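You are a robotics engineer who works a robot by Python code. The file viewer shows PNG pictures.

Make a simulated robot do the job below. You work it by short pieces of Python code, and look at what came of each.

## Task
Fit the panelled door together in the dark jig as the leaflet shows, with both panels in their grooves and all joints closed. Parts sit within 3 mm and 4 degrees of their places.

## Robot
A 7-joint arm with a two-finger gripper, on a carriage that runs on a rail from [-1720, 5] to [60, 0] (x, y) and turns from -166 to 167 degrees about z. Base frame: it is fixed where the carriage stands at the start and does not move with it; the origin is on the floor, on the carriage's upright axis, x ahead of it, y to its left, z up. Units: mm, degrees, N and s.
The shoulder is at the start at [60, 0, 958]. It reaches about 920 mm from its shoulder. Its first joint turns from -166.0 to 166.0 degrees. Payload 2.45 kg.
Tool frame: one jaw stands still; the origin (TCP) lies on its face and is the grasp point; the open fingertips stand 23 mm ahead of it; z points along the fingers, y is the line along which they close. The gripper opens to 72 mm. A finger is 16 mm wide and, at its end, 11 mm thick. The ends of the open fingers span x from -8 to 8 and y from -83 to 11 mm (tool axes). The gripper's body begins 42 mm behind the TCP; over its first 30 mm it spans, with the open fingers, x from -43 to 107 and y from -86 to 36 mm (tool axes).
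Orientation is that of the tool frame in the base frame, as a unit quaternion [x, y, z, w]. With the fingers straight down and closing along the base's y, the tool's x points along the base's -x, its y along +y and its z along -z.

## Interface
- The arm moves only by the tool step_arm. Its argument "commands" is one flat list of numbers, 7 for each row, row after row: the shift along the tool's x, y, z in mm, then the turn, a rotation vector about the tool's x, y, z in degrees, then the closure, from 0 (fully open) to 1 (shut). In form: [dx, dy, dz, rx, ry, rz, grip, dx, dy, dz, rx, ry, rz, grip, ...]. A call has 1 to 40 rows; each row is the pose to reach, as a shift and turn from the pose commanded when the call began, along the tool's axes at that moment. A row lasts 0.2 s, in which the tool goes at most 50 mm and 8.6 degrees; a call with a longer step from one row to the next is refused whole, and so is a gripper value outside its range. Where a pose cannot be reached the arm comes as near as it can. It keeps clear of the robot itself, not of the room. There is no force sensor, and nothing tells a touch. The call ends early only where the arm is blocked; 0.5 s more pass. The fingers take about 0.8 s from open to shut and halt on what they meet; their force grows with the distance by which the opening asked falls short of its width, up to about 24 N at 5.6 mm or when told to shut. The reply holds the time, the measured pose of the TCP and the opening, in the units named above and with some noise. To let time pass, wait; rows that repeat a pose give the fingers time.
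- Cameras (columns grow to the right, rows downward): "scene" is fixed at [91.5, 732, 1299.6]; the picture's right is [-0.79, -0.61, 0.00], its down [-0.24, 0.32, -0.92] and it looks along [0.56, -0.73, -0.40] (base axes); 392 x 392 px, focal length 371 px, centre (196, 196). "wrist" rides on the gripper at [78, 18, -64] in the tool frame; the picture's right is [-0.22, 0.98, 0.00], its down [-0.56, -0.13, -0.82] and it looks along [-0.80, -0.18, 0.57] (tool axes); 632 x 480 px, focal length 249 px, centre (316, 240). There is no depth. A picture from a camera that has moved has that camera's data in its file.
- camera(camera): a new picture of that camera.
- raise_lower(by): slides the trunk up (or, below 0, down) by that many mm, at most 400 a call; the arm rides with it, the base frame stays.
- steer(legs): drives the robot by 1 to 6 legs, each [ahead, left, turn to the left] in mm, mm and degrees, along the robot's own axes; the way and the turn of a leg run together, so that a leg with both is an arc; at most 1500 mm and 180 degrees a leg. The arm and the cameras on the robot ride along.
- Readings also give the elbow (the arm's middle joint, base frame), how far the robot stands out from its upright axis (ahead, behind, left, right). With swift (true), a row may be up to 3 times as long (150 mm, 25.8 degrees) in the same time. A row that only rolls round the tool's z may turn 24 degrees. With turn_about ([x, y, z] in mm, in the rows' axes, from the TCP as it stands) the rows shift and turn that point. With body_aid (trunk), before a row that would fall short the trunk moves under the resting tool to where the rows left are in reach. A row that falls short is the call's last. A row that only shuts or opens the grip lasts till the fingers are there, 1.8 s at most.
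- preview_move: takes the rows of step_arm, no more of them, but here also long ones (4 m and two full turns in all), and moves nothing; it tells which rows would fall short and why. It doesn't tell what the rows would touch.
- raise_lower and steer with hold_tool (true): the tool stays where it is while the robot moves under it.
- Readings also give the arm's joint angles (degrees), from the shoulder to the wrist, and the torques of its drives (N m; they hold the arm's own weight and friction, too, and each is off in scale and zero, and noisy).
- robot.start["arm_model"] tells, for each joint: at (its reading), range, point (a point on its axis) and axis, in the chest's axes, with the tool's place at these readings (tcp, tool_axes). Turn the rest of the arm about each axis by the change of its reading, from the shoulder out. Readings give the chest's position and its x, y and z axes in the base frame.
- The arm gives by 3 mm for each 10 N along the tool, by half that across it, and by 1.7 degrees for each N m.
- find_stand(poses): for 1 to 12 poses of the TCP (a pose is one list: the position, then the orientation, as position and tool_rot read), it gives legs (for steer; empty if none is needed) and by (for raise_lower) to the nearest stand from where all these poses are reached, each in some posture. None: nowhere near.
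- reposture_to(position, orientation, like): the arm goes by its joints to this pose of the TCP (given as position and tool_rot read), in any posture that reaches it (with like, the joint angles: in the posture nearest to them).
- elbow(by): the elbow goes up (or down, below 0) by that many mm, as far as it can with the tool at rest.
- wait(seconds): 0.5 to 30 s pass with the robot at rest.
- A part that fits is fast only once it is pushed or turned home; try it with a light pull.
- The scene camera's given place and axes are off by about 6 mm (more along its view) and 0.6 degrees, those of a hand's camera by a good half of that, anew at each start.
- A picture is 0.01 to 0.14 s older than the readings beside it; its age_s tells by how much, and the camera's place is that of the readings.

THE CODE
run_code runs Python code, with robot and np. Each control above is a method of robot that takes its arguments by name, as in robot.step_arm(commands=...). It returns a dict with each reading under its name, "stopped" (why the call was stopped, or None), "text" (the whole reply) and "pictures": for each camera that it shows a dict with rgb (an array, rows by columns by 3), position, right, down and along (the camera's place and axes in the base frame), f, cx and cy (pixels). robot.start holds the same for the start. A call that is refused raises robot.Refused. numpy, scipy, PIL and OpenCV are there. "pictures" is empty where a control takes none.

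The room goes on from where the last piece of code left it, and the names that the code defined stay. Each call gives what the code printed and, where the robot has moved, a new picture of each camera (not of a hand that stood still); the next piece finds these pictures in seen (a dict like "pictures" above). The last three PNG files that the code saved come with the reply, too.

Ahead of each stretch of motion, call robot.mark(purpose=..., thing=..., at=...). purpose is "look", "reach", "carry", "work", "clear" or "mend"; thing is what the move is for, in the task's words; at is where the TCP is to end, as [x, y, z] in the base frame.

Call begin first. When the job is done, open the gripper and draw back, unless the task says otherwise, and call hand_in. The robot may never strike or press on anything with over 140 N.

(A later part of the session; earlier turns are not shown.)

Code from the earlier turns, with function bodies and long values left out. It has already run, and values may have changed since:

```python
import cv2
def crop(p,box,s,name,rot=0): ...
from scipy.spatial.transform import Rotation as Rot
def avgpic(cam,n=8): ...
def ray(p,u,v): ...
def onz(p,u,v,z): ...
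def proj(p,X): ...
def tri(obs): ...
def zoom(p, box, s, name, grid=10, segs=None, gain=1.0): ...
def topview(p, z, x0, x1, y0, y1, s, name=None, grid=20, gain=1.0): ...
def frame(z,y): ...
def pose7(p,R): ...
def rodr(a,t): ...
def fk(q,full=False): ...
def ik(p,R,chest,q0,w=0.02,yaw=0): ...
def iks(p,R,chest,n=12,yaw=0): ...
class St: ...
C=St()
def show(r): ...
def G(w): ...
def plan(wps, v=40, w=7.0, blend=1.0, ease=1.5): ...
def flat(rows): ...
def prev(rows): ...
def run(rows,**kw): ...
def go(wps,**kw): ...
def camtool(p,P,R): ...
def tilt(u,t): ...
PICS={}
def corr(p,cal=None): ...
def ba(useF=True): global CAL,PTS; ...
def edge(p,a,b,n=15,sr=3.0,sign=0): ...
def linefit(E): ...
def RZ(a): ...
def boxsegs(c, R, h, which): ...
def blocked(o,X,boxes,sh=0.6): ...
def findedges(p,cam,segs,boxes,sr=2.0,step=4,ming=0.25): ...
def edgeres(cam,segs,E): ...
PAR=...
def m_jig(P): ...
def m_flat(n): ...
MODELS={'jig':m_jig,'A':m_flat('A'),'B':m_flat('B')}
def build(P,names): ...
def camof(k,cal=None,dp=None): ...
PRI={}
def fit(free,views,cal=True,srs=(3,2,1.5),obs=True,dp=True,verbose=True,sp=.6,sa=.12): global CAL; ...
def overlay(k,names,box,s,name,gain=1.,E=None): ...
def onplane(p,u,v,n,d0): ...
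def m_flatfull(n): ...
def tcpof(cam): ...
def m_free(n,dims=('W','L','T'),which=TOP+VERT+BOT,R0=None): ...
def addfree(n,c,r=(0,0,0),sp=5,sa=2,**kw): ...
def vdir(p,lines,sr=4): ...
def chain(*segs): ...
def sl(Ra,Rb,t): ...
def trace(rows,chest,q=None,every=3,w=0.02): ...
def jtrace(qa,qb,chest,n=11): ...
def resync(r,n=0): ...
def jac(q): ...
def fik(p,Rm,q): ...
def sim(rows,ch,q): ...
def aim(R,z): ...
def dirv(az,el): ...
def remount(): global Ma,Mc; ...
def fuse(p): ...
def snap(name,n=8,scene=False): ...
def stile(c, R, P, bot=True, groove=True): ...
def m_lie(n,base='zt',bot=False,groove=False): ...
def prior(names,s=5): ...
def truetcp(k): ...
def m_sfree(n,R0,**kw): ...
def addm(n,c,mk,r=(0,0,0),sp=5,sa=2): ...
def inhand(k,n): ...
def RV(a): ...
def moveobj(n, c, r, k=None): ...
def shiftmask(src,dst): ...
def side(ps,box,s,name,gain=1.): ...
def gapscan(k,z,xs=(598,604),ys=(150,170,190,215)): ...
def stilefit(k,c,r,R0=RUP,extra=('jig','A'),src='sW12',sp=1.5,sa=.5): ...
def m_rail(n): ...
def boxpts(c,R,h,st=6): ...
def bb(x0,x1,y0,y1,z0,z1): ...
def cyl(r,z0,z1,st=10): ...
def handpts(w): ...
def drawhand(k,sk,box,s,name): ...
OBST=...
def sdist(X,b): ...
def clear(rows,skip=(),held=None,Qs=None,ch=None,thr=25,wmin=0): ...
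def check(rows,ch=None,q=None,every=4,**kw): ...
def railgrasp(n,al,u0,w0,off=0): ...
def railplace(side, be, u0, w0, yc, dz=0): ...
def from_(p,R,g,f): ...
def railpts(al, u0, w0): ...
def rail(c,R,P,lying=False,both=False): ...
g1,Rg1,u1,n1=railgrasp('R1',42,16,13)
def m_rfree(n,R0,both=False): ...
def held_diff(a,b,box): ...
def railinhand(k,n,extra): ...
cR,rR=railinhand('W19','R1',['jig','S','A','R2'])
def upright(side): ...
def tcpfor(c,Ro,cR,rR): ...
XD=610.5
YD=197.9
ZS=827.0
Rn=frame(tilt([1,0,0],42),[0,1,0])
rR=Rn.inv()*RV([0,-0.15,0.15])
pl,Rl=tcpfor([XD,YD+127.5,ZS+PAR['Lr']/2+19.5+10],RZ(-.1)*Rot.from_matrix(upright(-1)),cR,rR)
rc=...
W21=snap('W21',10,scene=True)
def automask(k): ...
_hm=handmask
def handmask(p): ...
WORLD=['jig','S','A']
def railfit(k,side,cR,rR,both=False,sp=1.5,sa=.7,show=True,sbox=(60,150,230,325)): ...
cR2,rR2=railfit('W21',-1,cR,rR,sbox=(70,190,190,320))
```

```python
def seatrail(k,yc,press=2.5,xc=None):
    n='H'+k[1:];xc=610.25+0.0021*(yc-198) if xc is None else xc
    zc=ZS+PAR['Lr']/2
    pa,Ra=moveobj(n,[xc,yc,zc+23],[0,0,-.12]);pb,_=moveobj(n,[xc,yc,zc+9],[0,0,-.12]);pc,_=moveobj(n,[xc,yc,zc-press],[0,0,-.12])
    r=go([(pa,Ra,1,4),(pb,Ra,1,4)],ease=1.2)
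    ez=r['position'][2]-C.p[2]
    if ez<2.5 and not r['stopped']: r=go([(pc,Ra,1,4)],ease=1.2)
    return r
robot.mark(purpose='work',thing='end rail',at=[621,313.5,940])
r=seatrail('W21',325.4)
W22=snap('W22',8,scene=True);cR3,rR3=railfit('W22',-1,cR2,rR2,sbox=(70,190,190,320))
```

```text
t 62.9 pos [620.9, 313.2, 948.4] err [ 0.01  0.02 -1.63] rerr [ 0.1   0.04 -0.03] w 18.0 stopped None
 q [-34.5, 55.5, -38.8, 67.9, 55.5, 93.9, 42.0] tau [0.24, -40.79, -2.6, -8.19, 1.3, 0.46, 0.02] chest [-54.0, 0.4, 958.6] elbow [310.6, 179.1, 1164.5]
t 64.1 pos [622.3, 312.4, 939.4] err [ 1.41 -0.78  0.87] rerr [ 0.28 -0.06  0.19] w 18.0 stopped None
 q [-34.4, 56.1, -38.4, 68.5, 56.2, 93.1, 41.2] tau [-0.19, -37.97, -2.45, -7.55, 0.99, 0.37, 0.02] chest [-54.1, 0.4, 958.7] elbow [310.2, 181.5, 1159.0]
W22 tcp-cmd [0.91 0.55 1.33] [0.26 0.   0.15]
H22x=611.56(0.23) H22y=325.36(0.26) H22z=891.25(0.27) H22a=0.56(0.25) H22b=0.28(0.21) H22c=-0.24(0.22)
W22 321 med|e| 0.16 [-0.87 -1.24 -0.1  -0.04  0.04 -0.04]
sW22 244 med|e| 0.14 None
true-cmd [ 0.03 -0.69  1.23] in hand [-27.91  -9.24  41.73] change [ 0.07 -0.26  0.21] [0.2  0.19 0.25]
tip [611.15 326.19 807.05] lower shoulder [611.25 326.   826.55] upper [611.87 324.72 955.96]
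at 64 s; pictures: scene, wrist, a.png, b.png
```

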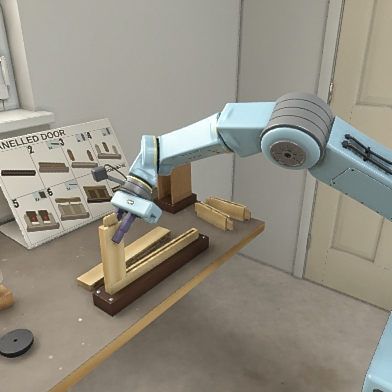

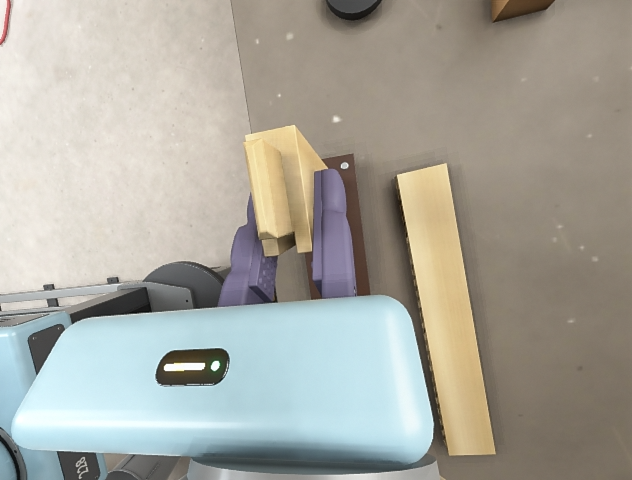

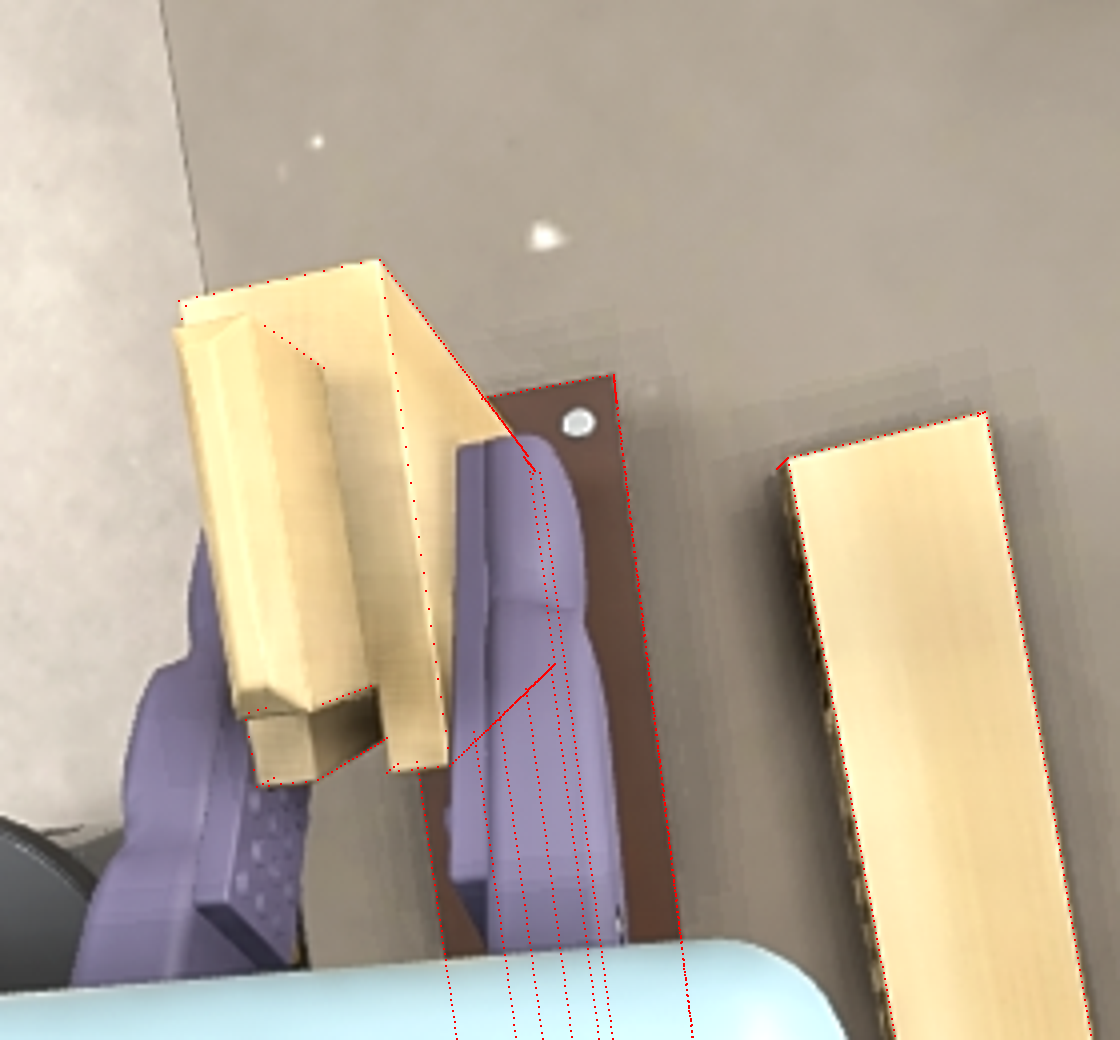

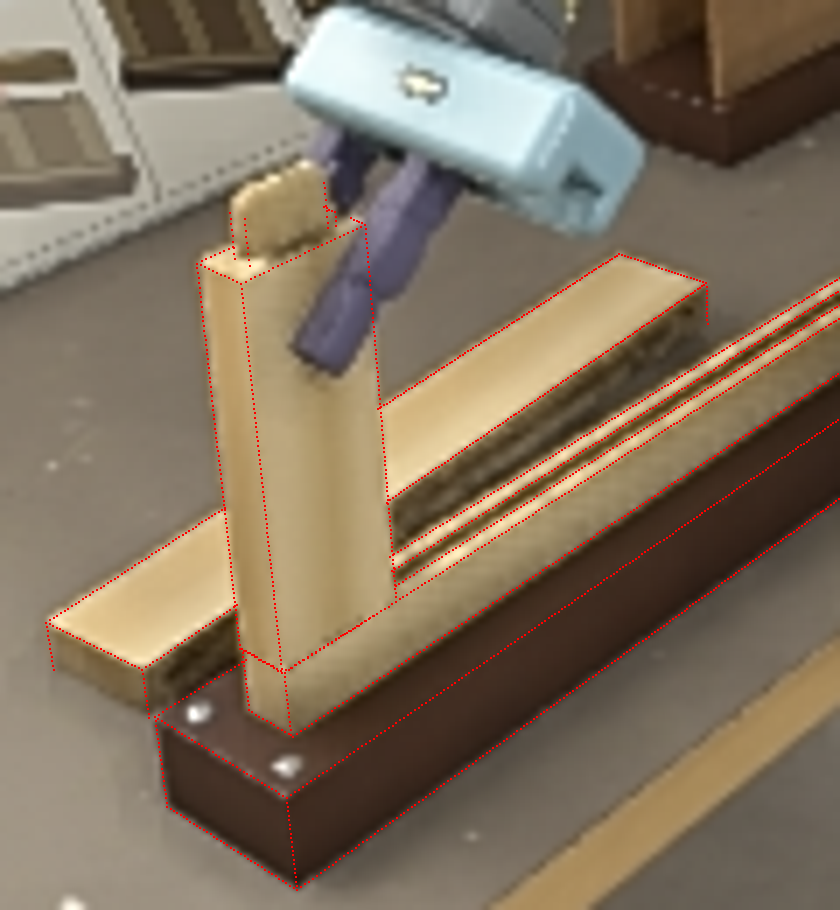

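```python
def setrail(name,side,c,r=(0,0,-.12),both=False):
    addm(name,c,m_rfree(name,upright(side),both),r=r,sp=.7,sa=.5);OBST[name]=MODELS[name](PAR)[1];WORLD.append(name)
setrail('RL',-1,[611.0,325.6,891.5])
AL3,U3,W3_=55,16,10
g3,Rg3,u3,n3=railgrasp('R3',AL3,U3,W3_);print(g3)
pre3=g3-Rg3.apply([0,0,62])+n3*5
p0,Ra=C.p.copy(),C.R;bk=-Ra.apply([0,0,1])
def way(): return plan([(p0+[3,0,2]+bk*8,Ra,G(36),8),(p0+[3,0,4]+bk*48,Ra,G(36),22),((590,90,975),sl(Ra,Rg3,.5),G(36)),(pre3+[0,25,30],sl(Ra,Rg3,.95),G(36)),(pre3,Rg3,G(36),20)],w=7.5)
ra=from_(p0+[0,0,1.3],Ra,G(36),way);q=check(ra)
rb=from_(pre3,Rg3,G(36),lambda:plan([(g3+n3*3,Rg3,G(36),16),(g3,Rg3,G(36),3)]));q=check(rb,q=q)
pl,Rl=railplace(1,90-AL3,U3,W3_,70.4,30)
rc=from_(g3,Rg3,1,lambda:plan([(g3+[-5,0,50],Rg3,1,16),(g3+[-15,60,135],sl(Rg3,Rl,.35),1),(pl+[0,-20,18],sl(Rg3,Rl,.92),1),(pl,Rl,1,14)],w=6,ease=2))
q=check(rc,q=q,skip=('R3',),held=railpts(AL3,U3,W3_),wmin=19)
```

```text
[ 601.26 -160.31  802.35]
  rows 23 margin [129.  62. 100.  24.  41.  67.  16.] maxstep [ 8.  4.  8.  5. 22. 11. 31.] err 0.0
  end q [ -10.   49.  -41.  122.  123.   65. -156.]
  clear: [(('fix', 'RL'), (1.3, 0)), (('mov', 'RL'), (13.6, 2)), (('fix', 'R3'), (16.1, 22)), (('body', 'RL'), (20.7, 0)), (('mov', 'R3'), (21.4, 21))]
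  rows 7 margin [154.  61. 106.  25.  38.  99.  16.] maxstep [0. 2. 1. 2. 1. 1. 1.] err 0.0
  end q [  -8.   57.  -39.  112.  126.   62. -152.]
  clear: [(('fix', 'R3'), (-0.2, 6)), (('body', 'R3'), (11.3, 5)), (('fix', 'table'), (12.6, 5)), (('mov', 'table'), (12.6, 5)), (('mov', 'R3'), (13.0, 1)), (('cam', 'table'), (19.8, 6))]
  rows 26 margin [120.  61.  87.  34.  38.  77.  20.] maxstep [ 3.  2.  3.  3. 12.  5.  8.] err 0.0
  end q [ -44.   57.  -59.   70.  -14.   87. -117.]
  clear: [(('held', 'table'), (3.5, 0)), (('held', 'S'), (10.5, 25)), (('fix', 'table'), (16.2, 0)), (('mov', 'table'), (16.2, 0)), (('cam', 'table'), (20.1, 0)), (('held', 'R2'), (20.7, 6))]
at 64 s; pictures: none, as the robot has not moved
```

```python
robot.mark(purpose='clear',thing='end rail',at=(p0+[3,0,4]+bk*48).tolist())
r=run([(p0+[0,0,1.3],Ra,1),(p0+[0,0,1.3],Ra,G(36))])
ra=way();pr=prev(ra)
if 'every row' in pr['text']:
    robot.mark(purpose='reach',thing='second end rail',at=g3.tolist())
    r=run(ra);W23=snap('W23',10,scene=True);automask('W23')
    V={'W23':['R3','R2','jig','S','RL'],'sW23':['jig','S','RL','A']}
    ks=['R3x','R3y','R3a']+['RL'+a for a in'xyzabc'];prior(['R3x','R3y','R3a'],1)
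    fit(ks,V,cal=False,obs=False,srs=(4,2.5,1.5),sp=.6,sa=.08)
    overlay('W23',V['W23'],(0,0,632,320),2.2,'a.png');zoom(W23,(220,10,350,220),5.5,'b.png',grid=0,gain=1.5)
```

```text
t 64.8 pos [622.2, 312.4, 939.1] err [ 1.31 -0.78 -0.73] rerr [ 0.28 -0.06  0.19] w 36.2 stopped None
 q [-34.4, 56.0, -38.4, 68.6, 56.2, 93.1, 41.2] tau [-0.24, -40.86, -2.73, -8.12, 1.12, 0.55, 0.05] chest [-54.0, 0.4, 958.6] elbow [310.2, 181.5, 1159.0]
23 every row is in reach
t 70.1 pos [549.7, -154.3, 835.7] err [-0.79  0.82 -2.21] rerr [0.26 0.08 0.22] w 36.2 stopped None
 q [-12.2, 51.5, -45.0, 122.4, 121.2, 68.5, -154.3] tau [-0.73, -31.41, -3.96, -4.26, 0.82, 0.43, -0.1] chest [-54.8, -1.1, 958.8] elbow [339.1, 45.7, 1191.1]
W23 tcp-cmd [-0.72  1.03 -1.58] [0.25 0.08 0.14]
R3x=651.27(0.49) R3y=-170.17(0.17) R3a=0.12(0.11) RLx=611.39(0.50) RLy=325.47(0.42) RLz=892.11(0.44) RLa=-0.09(0.31) RLb=0.08(0.34) RLc=-0.14(0.46)
W23 195 med|e| 0.22 [-0.18 -0.37 -0.17 -0.07  0.03  0.  ]
sW23 258 med|e| 0.14 None
at 70 s; pictures: scene, wrist, a.png, b.png
```

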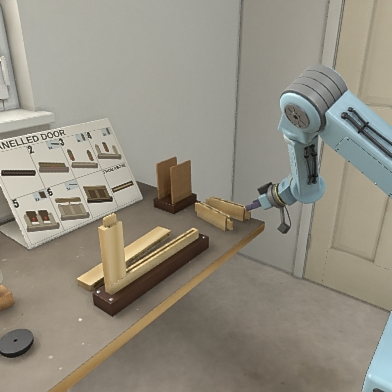

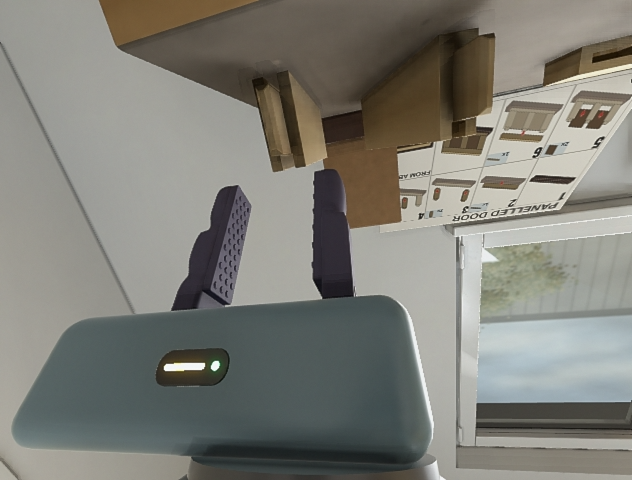

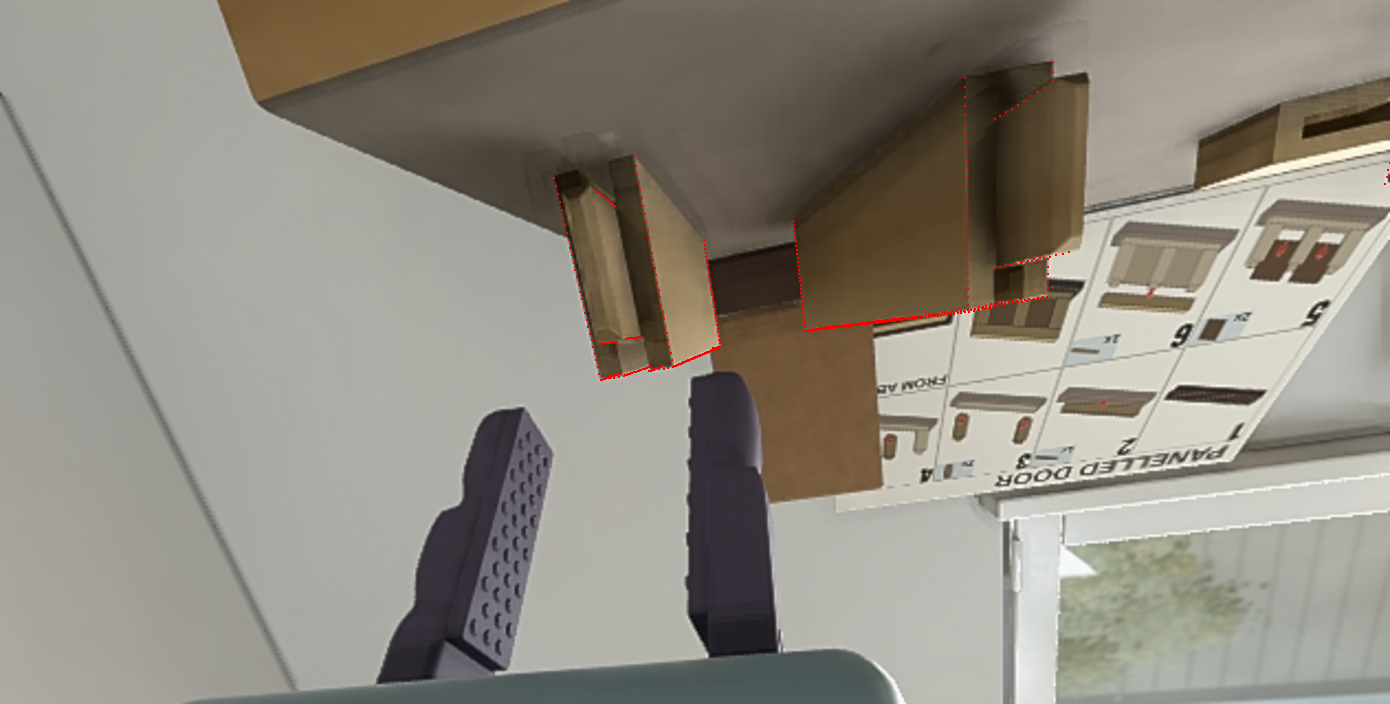

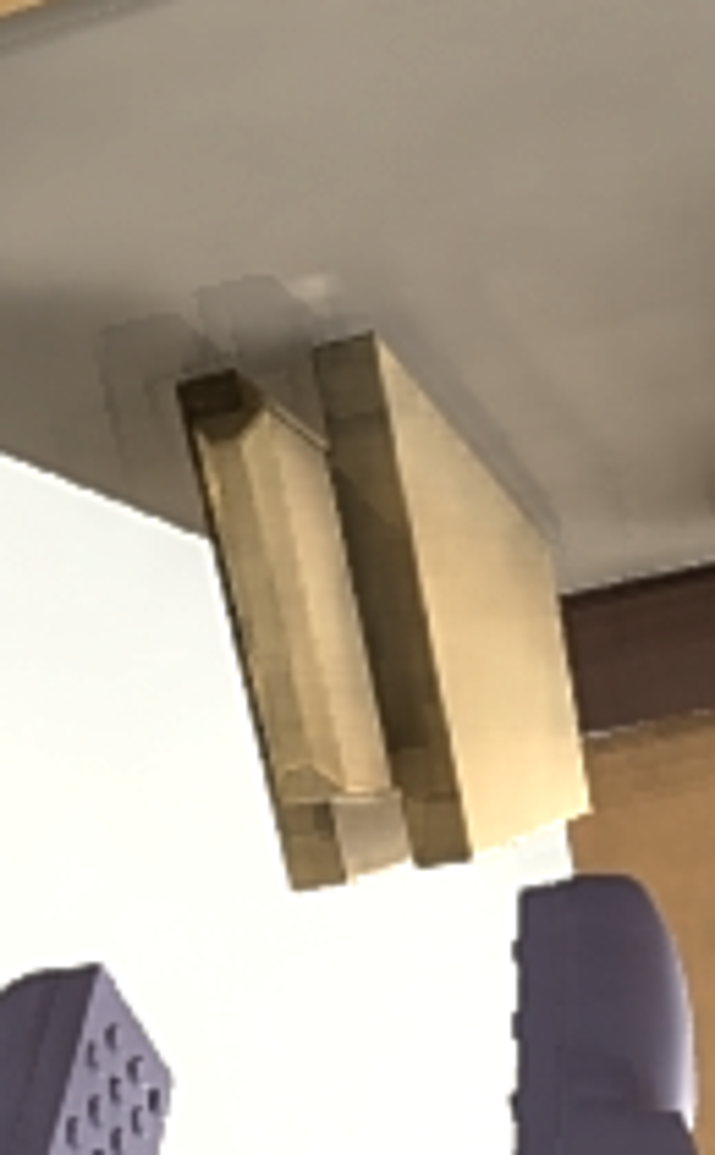

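```python
zoom(W23,(425,15,505,150),8,'a.png',grid=0,gain=2.2)
```

```text
at 70 s; pictures: a.png
```

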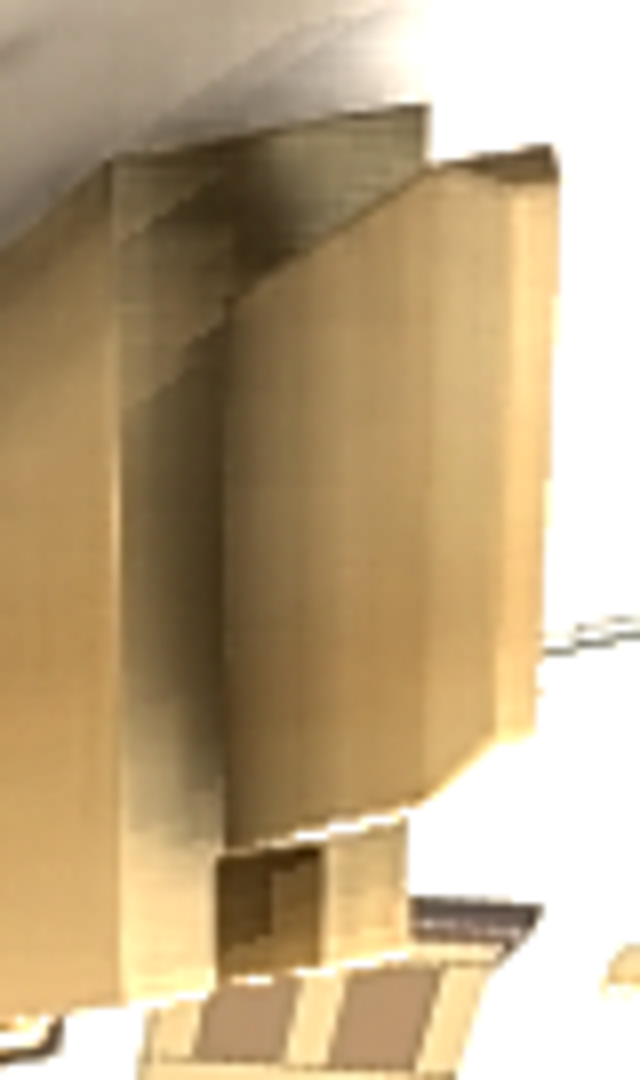

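```python
OBST['R3']=MODELS['R3'](PAR)[1]
AL2,U2,W2_=55,16,10
g2,Rg2,u2,n2=railgrasp('R2',AL2,U2,W2_);bias=np.array([-.7,.5,-1.2]);g2=g2-bias
pre2=g2-Rg2.apply([0,0,58])+n2*4
rb=plan([(pre2+[0,-8,0],Rg2,C.g,28),(g2+n2*3.5-Rg2.apply([0,0,30]),Rg2,C.g,16),(g2+n2*3,Rg2,C.g,14),(g2,Rg2,C.g,3)],ease=1.3)
q=check(rb)
pl,Rl=railplace(1,90-AL2,U2,W2_,70.4,30)
rc=from_(g2,Rg2,1,lambda:plan([(g2+[-5,0,55],Rg2,1,16),(g2+[-10,45,140],sl(Rg2,Rl,.4),1),(pl+[0,-15,18],sl(Rg2,Rl,.92),1),(pl,Rl,1,14)],w=6,ease=2))
q=check(rc,q=q,skip=('R2',),held=railpts(AL2,U2,W2_),wmin=19);pr=prev(rb+rc)
```

```text
rows 10 margin [134.  59. 100.  23.  14.  96.  18.] maxstep [6. 2. 1. 2. 8. 6. 3.] err 0.0
  end q [ -27.   59.  -45.  114.  150.   46. -140.]
  clear: [(('fix', 'R2'), (-0.5, 9)), (('cam', 'table'), (0.2, 8)), (('body', 'R2'), (10.5, 9)), (('mov', 'R3'), (11.2, 1)), (('fix', 'table'), (13.8, 8)), (('mov', 'table'), (13.8, 8)), (('mov', 'R2'), (14.2, 6)), (('arm', 'table'), (19.1, 8)), (('fix', 'R3'), (23.2, 0))]
  rows 27 margin [136.  59. 101.  31.   4.  53. -22.] maxstep [20.  4. 29.  3. 13. 19. 15.] err 0.0
  end q [   0.   49.   35.   70.  160. -111. -194.]
  clear: [(('cam', 'table'), (1.1, 0)), (('held', 'table'), (4.8, 0)), (('held', 'S'), (10.5, 26)), (('fix', 'table'), (17.6, 0)), (('mov', 'table'), (17.6, 0)), (('arm', 'table'), (21.8, 0))]
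37 every row is in reach
at 70 s; pictures: scene, wrist
```

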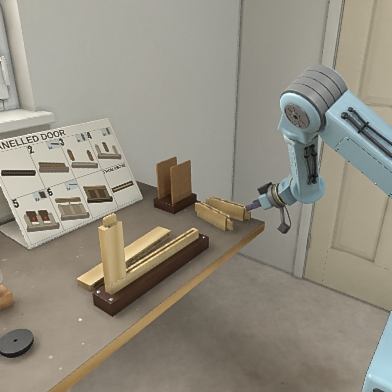

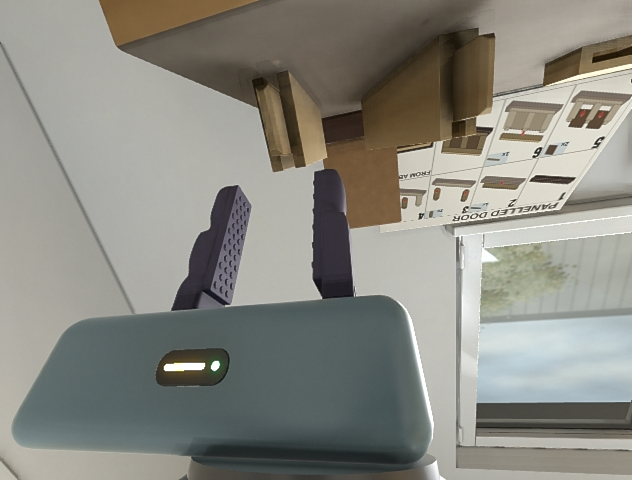

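```python
AL2,U2,W2_=43,16,13
g2,Rg2,u2,n2=railgrasp('R2',AL2,U2,W2_);g2=g2-bias
pre2=g2-Rg2.apply([0,0,58])+n2*4
rb=plan([(pre2+[0,-8,0],Rg2,C.g,28),(g2+n2*3.5-Rg2.apply([0,0,30]),Rg2,C.g,16),(g2+n2*3,Rg2,C.g,14),(g2,Rg2,C.g,3)],ease=1.3)
q=check(rb)
pl,Rl=railplace(1,90-AL2,U2,W2_,70.4,30)
for az,el in [(None,None),(0,-75),(-30,-70),(0,-88),(30,-70)]:
    Rm=sl(Rg2,Rl,.4);Rm=Rm if az is None else aim(Rm,dirv(az,el));print(az,el,Rm.apply([0,0,1]))
    rc=from_(g2,Rg2,1,lambda:plan([(g2+[-5,0,55],Rg2,1,16),(g2+[-10,45,140],Rm,1),(pl+[0,-15,18],sl(Rm,Rl,.88),1),(pl,Rl,1,14)],w=6,ease=2))
    q2=check(rc,q=q,skip=('R2',),held=railpts(AL2,U2,W2_),wmin=19)
```

```text
rows 10 margin [138.  64. 101.  25.  33.  96.  18.] maxstep [ 5.  2.  2.  2.  4. 12.  9.] err 0.0
  end q [ -23.   54.  -41.  110.  131.   30. -121.]
  clear: [(('fix', 'R2'), (-0.5, 9)), (('mov', 'R2'), (14.2, 6)), (('fix', 'table'), (14.3, 9)), (('mov', 'table'), (14.3, 9)), (('mov', 'R3'), (14.5, 1)), (('body', 'R2'), (18.8, 8)), (('cam', 'table'), (20.2, 8)), (('fix', 'R3'), (23.2, 0))]
None None [ 0.3  -0.26 -0.92]
  rows 27 margin [141.  64. 106.  37.   5.  42. -15.] maxstep [21.  4. 30.  2. 11. 21. 13.] err 0.0
  end q [  -4.   51.   32.   68.  159. -122. -187.]
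  clear: [(('held', 'table'), (4.9, 0)), (('held', 'S'), (10.5, 26)), (('fix', 'table'), (18.1, 0)), (('mov', 'table'), (18.1, 0)), (('cam', 'table'), (24.0, 0))]
0 -75 [ 0.26 -0.   -0.97]
  rows 28 margin [122.  63. 101.  37.  33.  74.  51.] maxstep [ 7.  4. 10.  3. 34. 10. 28.] err 0.0
  end q [ -42.   55.  -46.   68.  -37.   90. -105.]
  clear: [(('held', 'table'), (4.7, 0)), (('held', 'S'), (10.5, 27)), (('fix', 'table'), (17.9, 0)), (('mov', 'table'), (17.9, 0)), (('cam', 'table'), (23.8, 0))]
-30 -70 [ 0.3  -0.17 -0.94]
  rows 27 margin [138.  64. 106.  37.   5.  40. -13.] maxstep [24.  4. 34.  3. 12. 22. 14.] err 0.0
  end q [  -3.   52.   35.   68.  158. -124. -185.]
  clear: [(('held', 'table'), (4.9, 0)), (('held', 'S'), (10.5, 26)), (('fix', 'table'), (18.1, 0)), (('mov', 'table'), (18.1, 0)), (('cam', 'table'), (24.0, 0))]
0 -88 [ 0.03 -0.   -1.  ]
  rows 29 margin [124.  64. 105.  37.  33.  71.  51.] maxstep [10.  4. 14.  4. 37. 10. 31.] err 0.0
  end q [ -40.   54.  -42.   68.  -40.   90. -103.]
  clear: [(('held', 'table'), (4.5, 0)), (('held', 'S'), (10.5, 28)), (('fix', 'table'), (17.8, 0)), (('mov', 'table'), (17.8, 0)), (('cam', 'table'), (23.7, 0))]
30 -70 [ 0.3   0.17 -0.94]
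  rows 29 margin [124.  64. 104.  37.  33.  73.  51.] maxstep [ 7.  4. 10.  3. 22.  7. 15.] err 0.0
  end q [ -40.   54.  -43.   68.  -40.   90. -103.]
  clear: [(('held', 'table'), (4.6, 0)), (('held', 'S'), (10.5, 28)), (('fix', 'table'), (17.8, 0)), (('mov', 'table'), (17.8, 0)), (('cam', 'table'), (23.7, 0))]
at 70 s; pictures: none, as the robot has not moved
```

```python
robot.mark(purpose='reach',thing='second end rail',at=g2.tolist())
pr=prev(rb)
if 'every row' in pr['text']:
    r=run(rb+[(rb[-1][0],Rg2,1.)])
    W24=snap('W24',8)
    cR,rR=railinhand('W24','R2',['jig','S','A','R3']);print(cR,np.degrees((frame(tilt([1,0,0],AL2),[0,1,0])*rR).as_rotvec()))
```

```text
10 every row is in reach
t 72.9 pos [610.0, -76.9, 805.9] err [-0.91  0.57 -0.65] rerr [ 0.15  0.09 -0.14] w 18.0 stopped None
 q [-22.9, 53.7, -41.0, 109.9, 130.5, 30.5, -120.2] tau [-0.35, -33.57, -4.12, -5.55, 0.36, 0.18, -0.09] chest [-53.8, 0.1, 960.9] elbow [332.6, 110.7, 1177.6]
W24 tcp-cmd [-0.34  0.45 -0.42] [ 0.16  0.06 -0.18]
R2gx=656.15(0.32) R2gy=-97.98(0.67) R2ga=-14.55(0.55)
W24 275 med|e| 0.28 [0.49 0.45 0.3  0.05 0.01 0.02]
[-26.2  -10.29  43.58] [-0.19 -0.12 -1.  ]
at 73 s; pictures: scene, wrist, a.png
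```

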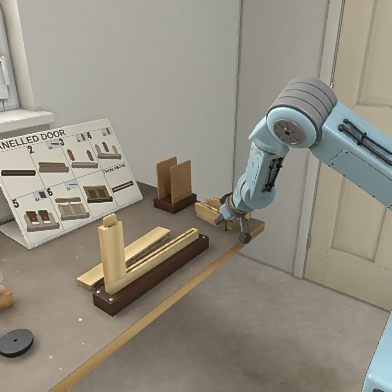

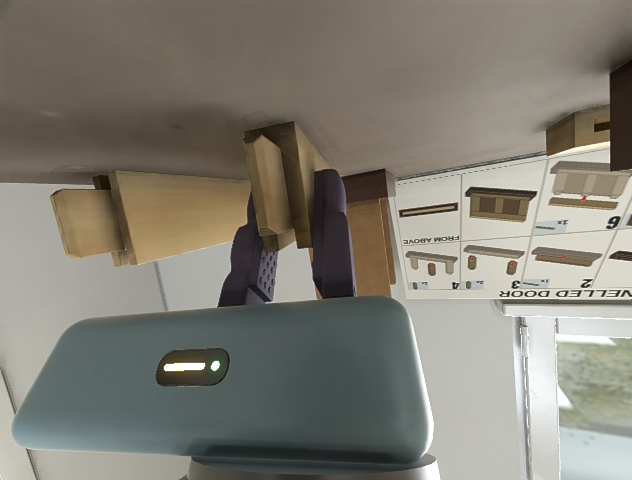

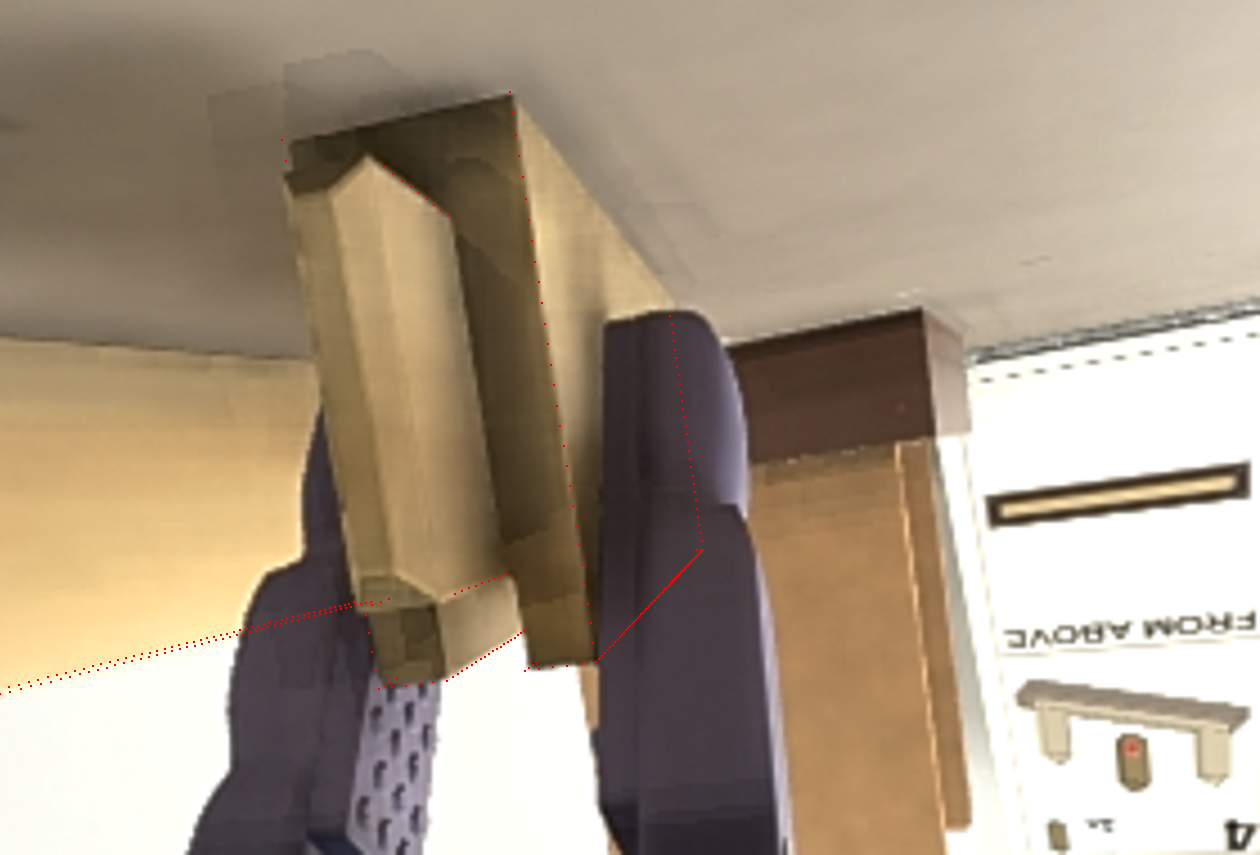

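```python
Rn=frame(tilt([1,0,0],AL2),[0,1,0]);rR=Rn.inv()*RV([0,-0.15,0.15]);cR[1]=-9.0
pl,Rl=tcpfor([610.3,YD-127.5,ZS+PAR['Lr']/2+19.5+11],RZ(-.1)*Rot.from_matrix(upright(1)),cR,rR)
Rm=aim(sl(Rg2,Rl,.4),dirv(30,-70))
rc=plan([(C.p+[-1,0,14],Rg2,1,9),(C.p+[-5,0,55],Rg2,1,18),(C.p+[-10,45,140],Rm,1),(pl+[0,-15,18],sl(Rm,Rl,.88),1),(pl,Rl,1,14)],w=6,ease=2)
del OBST['R2']
q=check(rc,held=railpts(AL2,U2,W2_),wmin=19);pr=prev(rc)
if 'every row' in pr['text']:
    robot.mark(purpose='carry',thing='second end rail',at=(pl-[0,0,30]).tolist())
    r=run(rc);W25=snap('W25',10,scene=True);cR2,rR2=railfit('W25',1,cR,rR,sbox=(130,130,250,270))
```

```text
rows 29 margin [123.  64. 103.  36.  34.  74.  52.] maxstep [ 7.  4. 10.  3. 23.  7. 16.] err 0.0
  end q [ -41.   54.  -44.   69.  -39.   90. -103.]
  clear: [(('held', 'table'), (3.1, 0)), (('held', 'S'), (11.2, 28)), (('fix', 'table'), (16.4, 0)), (('mov', 'table'), (16.4, 0)), (('cam', 'table'), (22.3, 0))]
29 every row is in reach
t 79.2 pos [599.7, 83.4, 969.4] err [-1.5  -1.14 -1.63] rerr [-0.32 -0.07  0.2 ] w 18.0 stopped None
 q [-40.8, 54.0, -43.0, 69.1, -40.0, 89.7, -102.4] tau [-0.23, -38.71, -4.24, -7.85, -1.11, -0.21, 0.1] chest [-53.9, 0.2, 960.8] elbow [284.9, 205.5, 1175.1]
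W25 tcp-cmd [-1.33 -0.94 -0.64] [-0.23 -0.11  0.07]
H25x=609.66(0.25) H25y=69.92(0.31) H25z=920.93(0.37) H25a=-0.74(0.24) H25b=-0.46(0.19) H25c=-0.39(0.22)
W25 153 med|e| 0.14 [ 0.22  1.02 -0.1   0.05  0.02 -0.02]
sW25 293 med|e| 0.13 None
true-cmd [-1.11  0.07 -0.74] in hand [-26.37  -9.38  44.28] change [-0.17 -0.38  0.7 ] [0.   0.56 0.5 ]
tip [610.32  68.83 836.74] lower shoulder [610.17  69.09 856.23] upper [609.14  70.76 985.63]
at 79 s; pictures: scene, wrist, a.png, b.png
```

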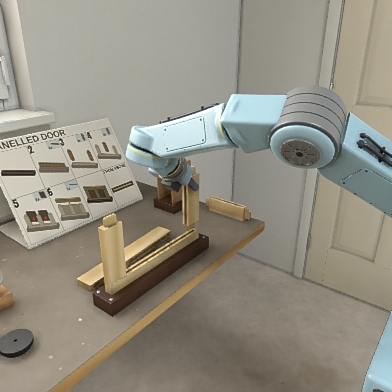

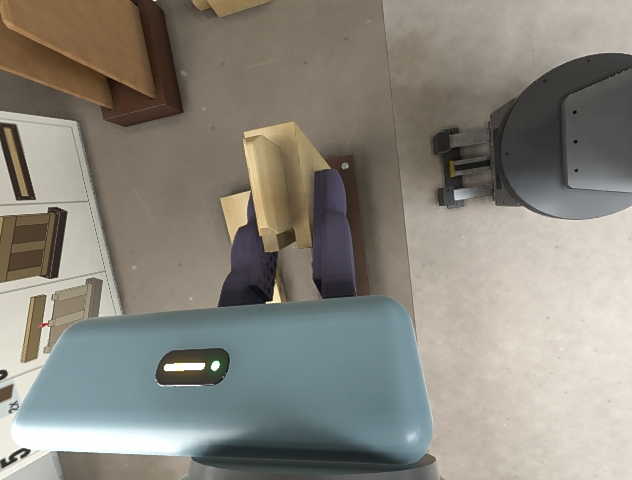

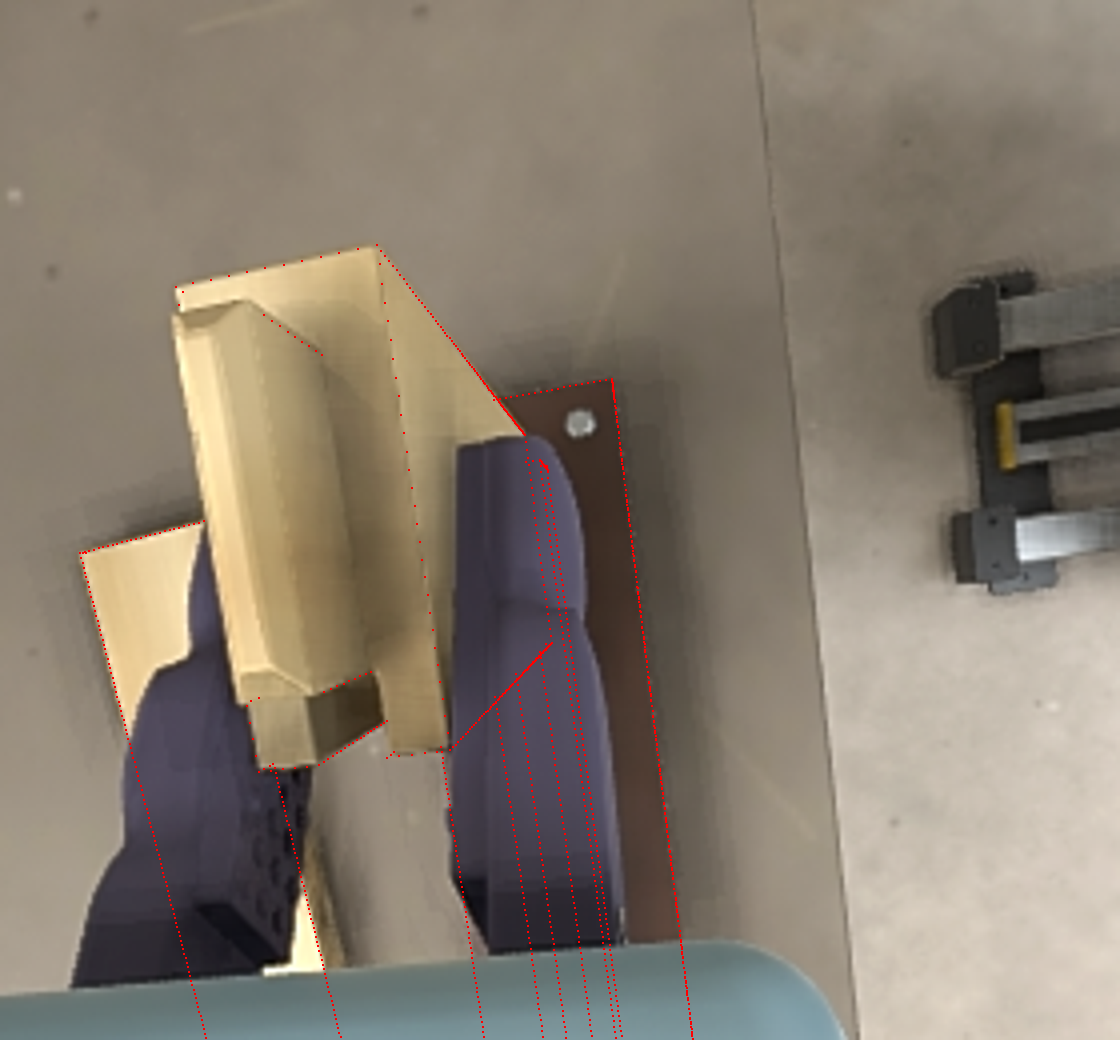

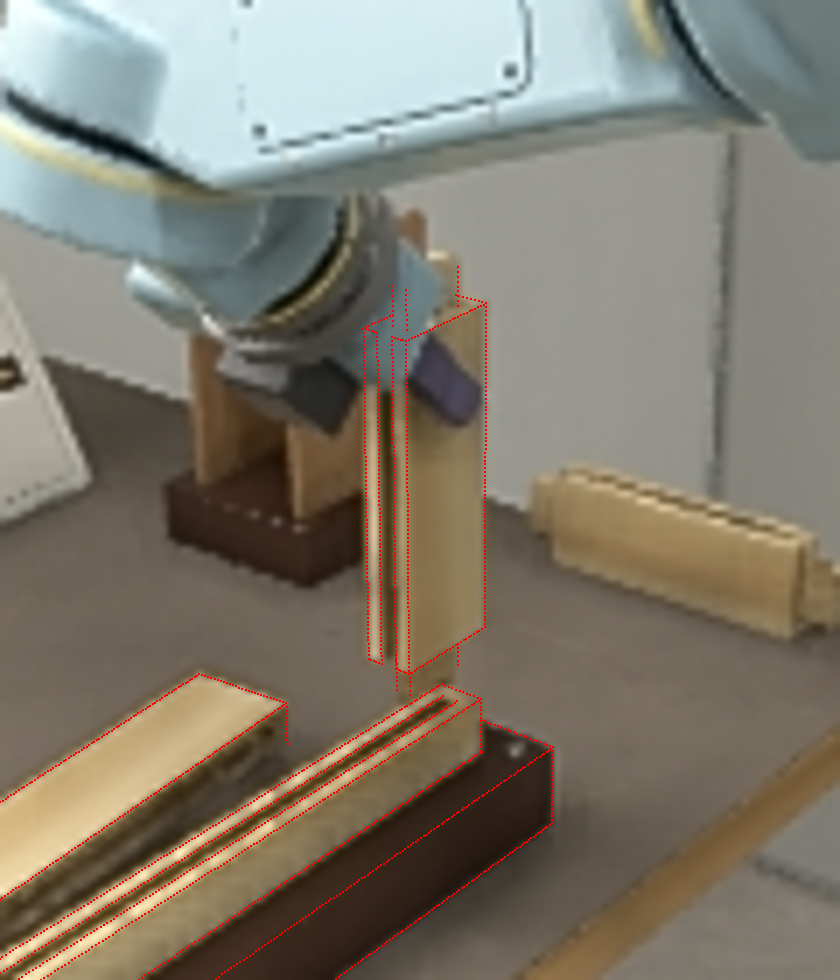

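```python
robot.mark(purpose='work',thing='second end rail',at=[601.3,84,940])
r=seatrail('W25',70.6,xc=610.4)
W26=snap('W26',8,scene=True);cR3,rR3=railfit('W26',1,cR2,rR2,sbox=(130,130,250,270))
```

```text
t 80.9 pos [602.8, 84.2, 951.5] err [ 0.53 -0.34  0.45] rerr [-0.34 -0.02 -0.12] w 18.0 stopped None
 q [-40.0, 55.2, -41.8, 69.3, -38.8, 88.2, -101.2] tau [-0.28, -38.89, -4.08, -7.87, -1.02, -0.18, 0.1] chest [-53.8, 0.1, 960.8] elbow [290.7, 206.0, 1167.1]
t 82.0 pos [602.0, 85.4, 940.8] err [-0.27  0.86  1.25] rerr [-0.34 -0.1   0.1 ] w 18.0 stopped None
 q [-40.1, 55.7, -41.4, 70.4, -38.3, 86.2, -99.6] tau [-2.39, -35.27, -2.76, -7.49, 0.19, -0.15, 0.09] chest [-54.1, -0.0, 960.9] elbow [291.5, 209.9, 1165.5]
W26 tcp-cmd [-0.42 -0.13  1.5 ] [-0.3  -0.13  0.1 ]
H26x=611.26(0.23) H26y=70.27(0.29) H26z=890.99(0.36) H26a=-0.28(0.24) H26b=-0.09(0.19) H26c=0.04(0.22)
W26 187 med|e| 0.14 [ 0.1   0.16 -0.37  0.03 -0.02  0.04]
sW26 285 med|e| 0.13 None
true-cmd [-0.32  0.03  1.14] in hand [-26.29  -9.37  44.52] change [0.07 0.01 0.24] [ 0.07  0.2  -0.04]
tip [611.39  69.86 806.79] lower shoulder [611.36  69.95 826.29] upper [611.16  70.6  955.7 ]
at 82 s; pictures: scene, wrist, a.png, b.png
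```

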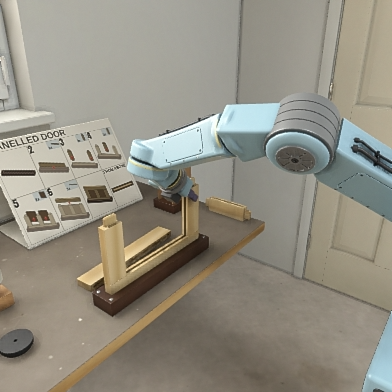

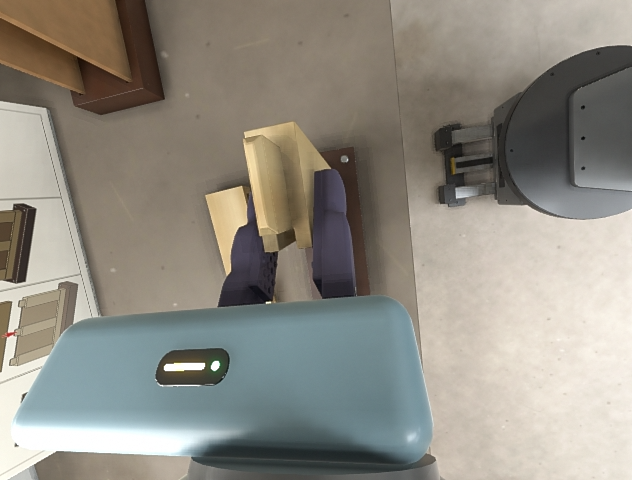

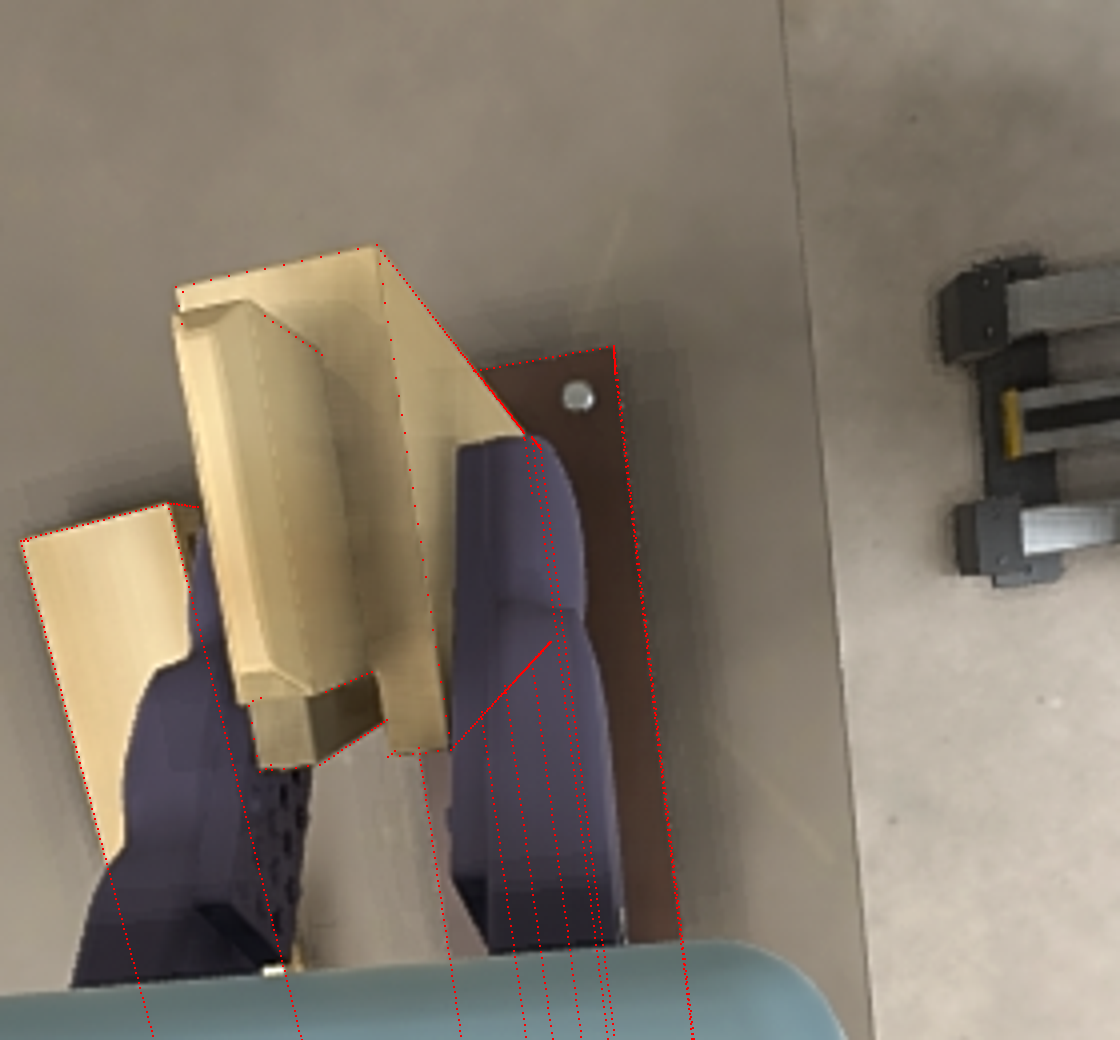

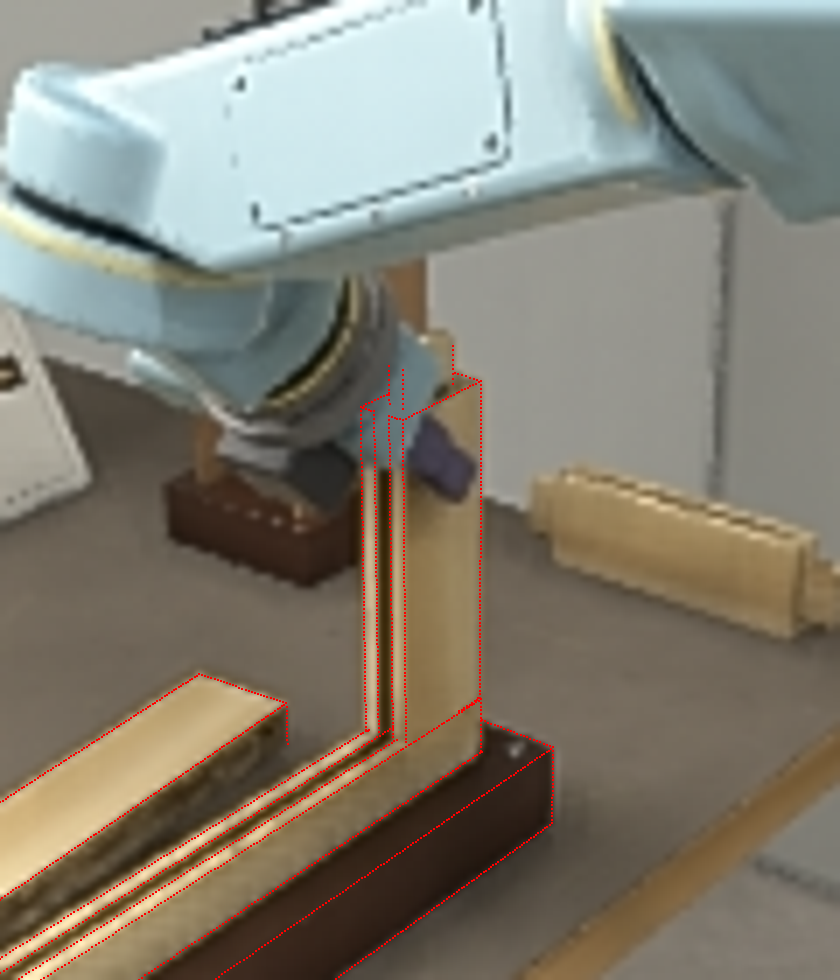

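```python
setrail('RR',1,[611.0,70.3,891.5])
AL3,U3,W3_=56,14,10
g3,Rg3,u3,n3=railgrasp('R3',AL3,U3,W3_);g3=g3-bias;print(g3)
pre3=g3-Rg3.apply([0,0,58])+n3*4
p0,Ra=C.p.copy(),C.R;bk=-Ra.apply([0,0,1])
for az,el in [(None,None),(30,-70),(10,-60)]:
    Rm=sl(Ra,Rg3,.55);Rm=Rm if az is None else aim(Rm,dirv(az,el))
    def way(): return plan([(p0+[-3,0,2]+bk*8,Ra,G(36),8),(p0+[-5,0,4]+bk*46,Ra,G(36),22),((530,60,985),sl(Ra,Rm,.5),G(36)),((530,-50,930),Rm,G(36)),(pre3+[-5,15,20],sl(Rm,Rg3,.9),G(36)),(pre3,Rg3,G(36),20),(g3+n3*3,Rg3,G(36),16),(g3,Rg3,G(36),3)],w=7.5)
    ra=from_(p0+[0,0,1.3],Ra,G(36),way);q=check(ra)
for sd in(1,-1):
    pl,Rl=railplace(sd,90-AL3,U3,W3_,197.8,30)
    Rm=aim(sl(Rg3,Rl,.4),dirv(20,-65))
    rc=from_(g3,Rg3,1,lambda:plan([(g3+[-8,0,55],Rg3,1,16),((520,-70,950),Rm,1),((525,110,990),sl(Rm,Rl,.7),1),(pl+[-35,0,14],Rl,1),(pl,Rl,1,14),(pl-[0,0,30],Rl,1,14)],w=6,ease=2))
    q2=check(rc,q=q,skip=('R3',),held=railpts(AL3,U3,W3_),wmin=19,thr=35)
```

```text
[ 601.24 -161.37  803.55]
  rows 27 margin [105.  55.  95.  24. 124.  72.  70.] maxstep [16.  6. 18.  6.  9. 10.  7.] err 0.0
  end q [ 55.  63.  50. 112.  21. -37. -49.]
  clear: [(('mov', 'RR'), (-3.1, 5)), (('fix', 'R3'), (-0.5, 26)), (('fix', 'RR'), (0.1, 0)), (('body', 'R3'), (12.4, 25)), (('mov', 'R3'), (14.1, 22)), (('fix', 'table'), (14.1, 26)), (('mov', 'table'), (14.1, 26)), (('cam', 'table'), (19.3, 25)), (('body', 'RR'), (21.7, 0))]
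  rows 28 margin [122.  62. 105.  25.  28.  71.  -3.] maxstep [ 7.  4.  7.  5. 23.  8. 19.] err 0.0
  end q [  12.   50.  -11.  112.  136.   49. -172.]
  clear: [(('mov', 'RR'), (-3.0, 5)), (('fix', 'R3'), (-0.5, 27)), (('fix', 'RR'), (0.1, 0)), (('body', 'R3'), (12.4, 26)), (('mov', 'R3'), (14.1, 23)), (('fix', 'table'), (14.1, 27)), (('mov', 'table'), (14.1, 27)), (('cam', 'table'), (19.3, 26)), (('body', 'RR'), (21.6, 0))]
  rows 28 margin [ 96.  44.  79.  24. 101.  71.  63.] maxstep [21.  8. 26.  6. 15. 15. 10.] err 0.0
  end q [ 63.  74.  65. 112.  38. -44. -75.]
  clear: [(('mov', 'RR'), (-3.1, 5)), (('fix', 'R3'), (-0.5, 27)), (('fix', 'RR'), (0.1, 0)), (('body', 'R3'), (12.4, 26)), (('mov', 'R3'), (14.1, 23)), (('fix', 'table'), (14.1, 27)), (('mov', 'table'), (14.1, 27)), (('cam', 'table'), (19.3, 26)), (('body', 'RR'), (21.6, 0))]
  rows 31 margin [100.  44.  80.  32.  97.  58.  63.] maxstep [16.  9. 21.  7. 12. 14. 10.] err 0.0
  end q [-37.  56. -22.  55. -45. 102. -97.]
  clear: [(('held', 'S'), (-7.1, 29)), (('held', 'RR'), (-2.2, 15)), (('held', 'jig'), (3.7, 30)), (('held', 'table'), (4.8, 0)), (('fix', 'table'), (17.8, 0)), (('mov', 'table'), (17.8, 0)), (('cam', 'table'), (19.8, 0)), (('black', 'RL'), (24.9, 30)), (('flange', 'RL'), (27.7, 30)), (('wrist', 'RL'), (31.7, 30))]
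  rows 31 margin [100.  44.  76.  31. -19.  95.  78.] maxstep [ 4.  4.  3.  5. 14.  4.  7.] err 0.0
  end q [ 20.  58.  58.  73. 181. -66. -48.]
  clear: [(('held', 'S'), (-7.1, 29)), (('held', 'jig'), (3.7, 30)), (('held', 'table'), (4.7, 0)), (('fix', 'table'), (17.7, 0)), (('mov', 'table'), (17.7, 0)), (('cam', 'table'), (19.8, 0)), (('black', 'RR'), (24.6, 30)), (('flange', 'RR'), (27.4, 30)), (('wrist', 'RR'), (31.6, 30))]
at 82 s; pictures: none, as the robot has not moved
```

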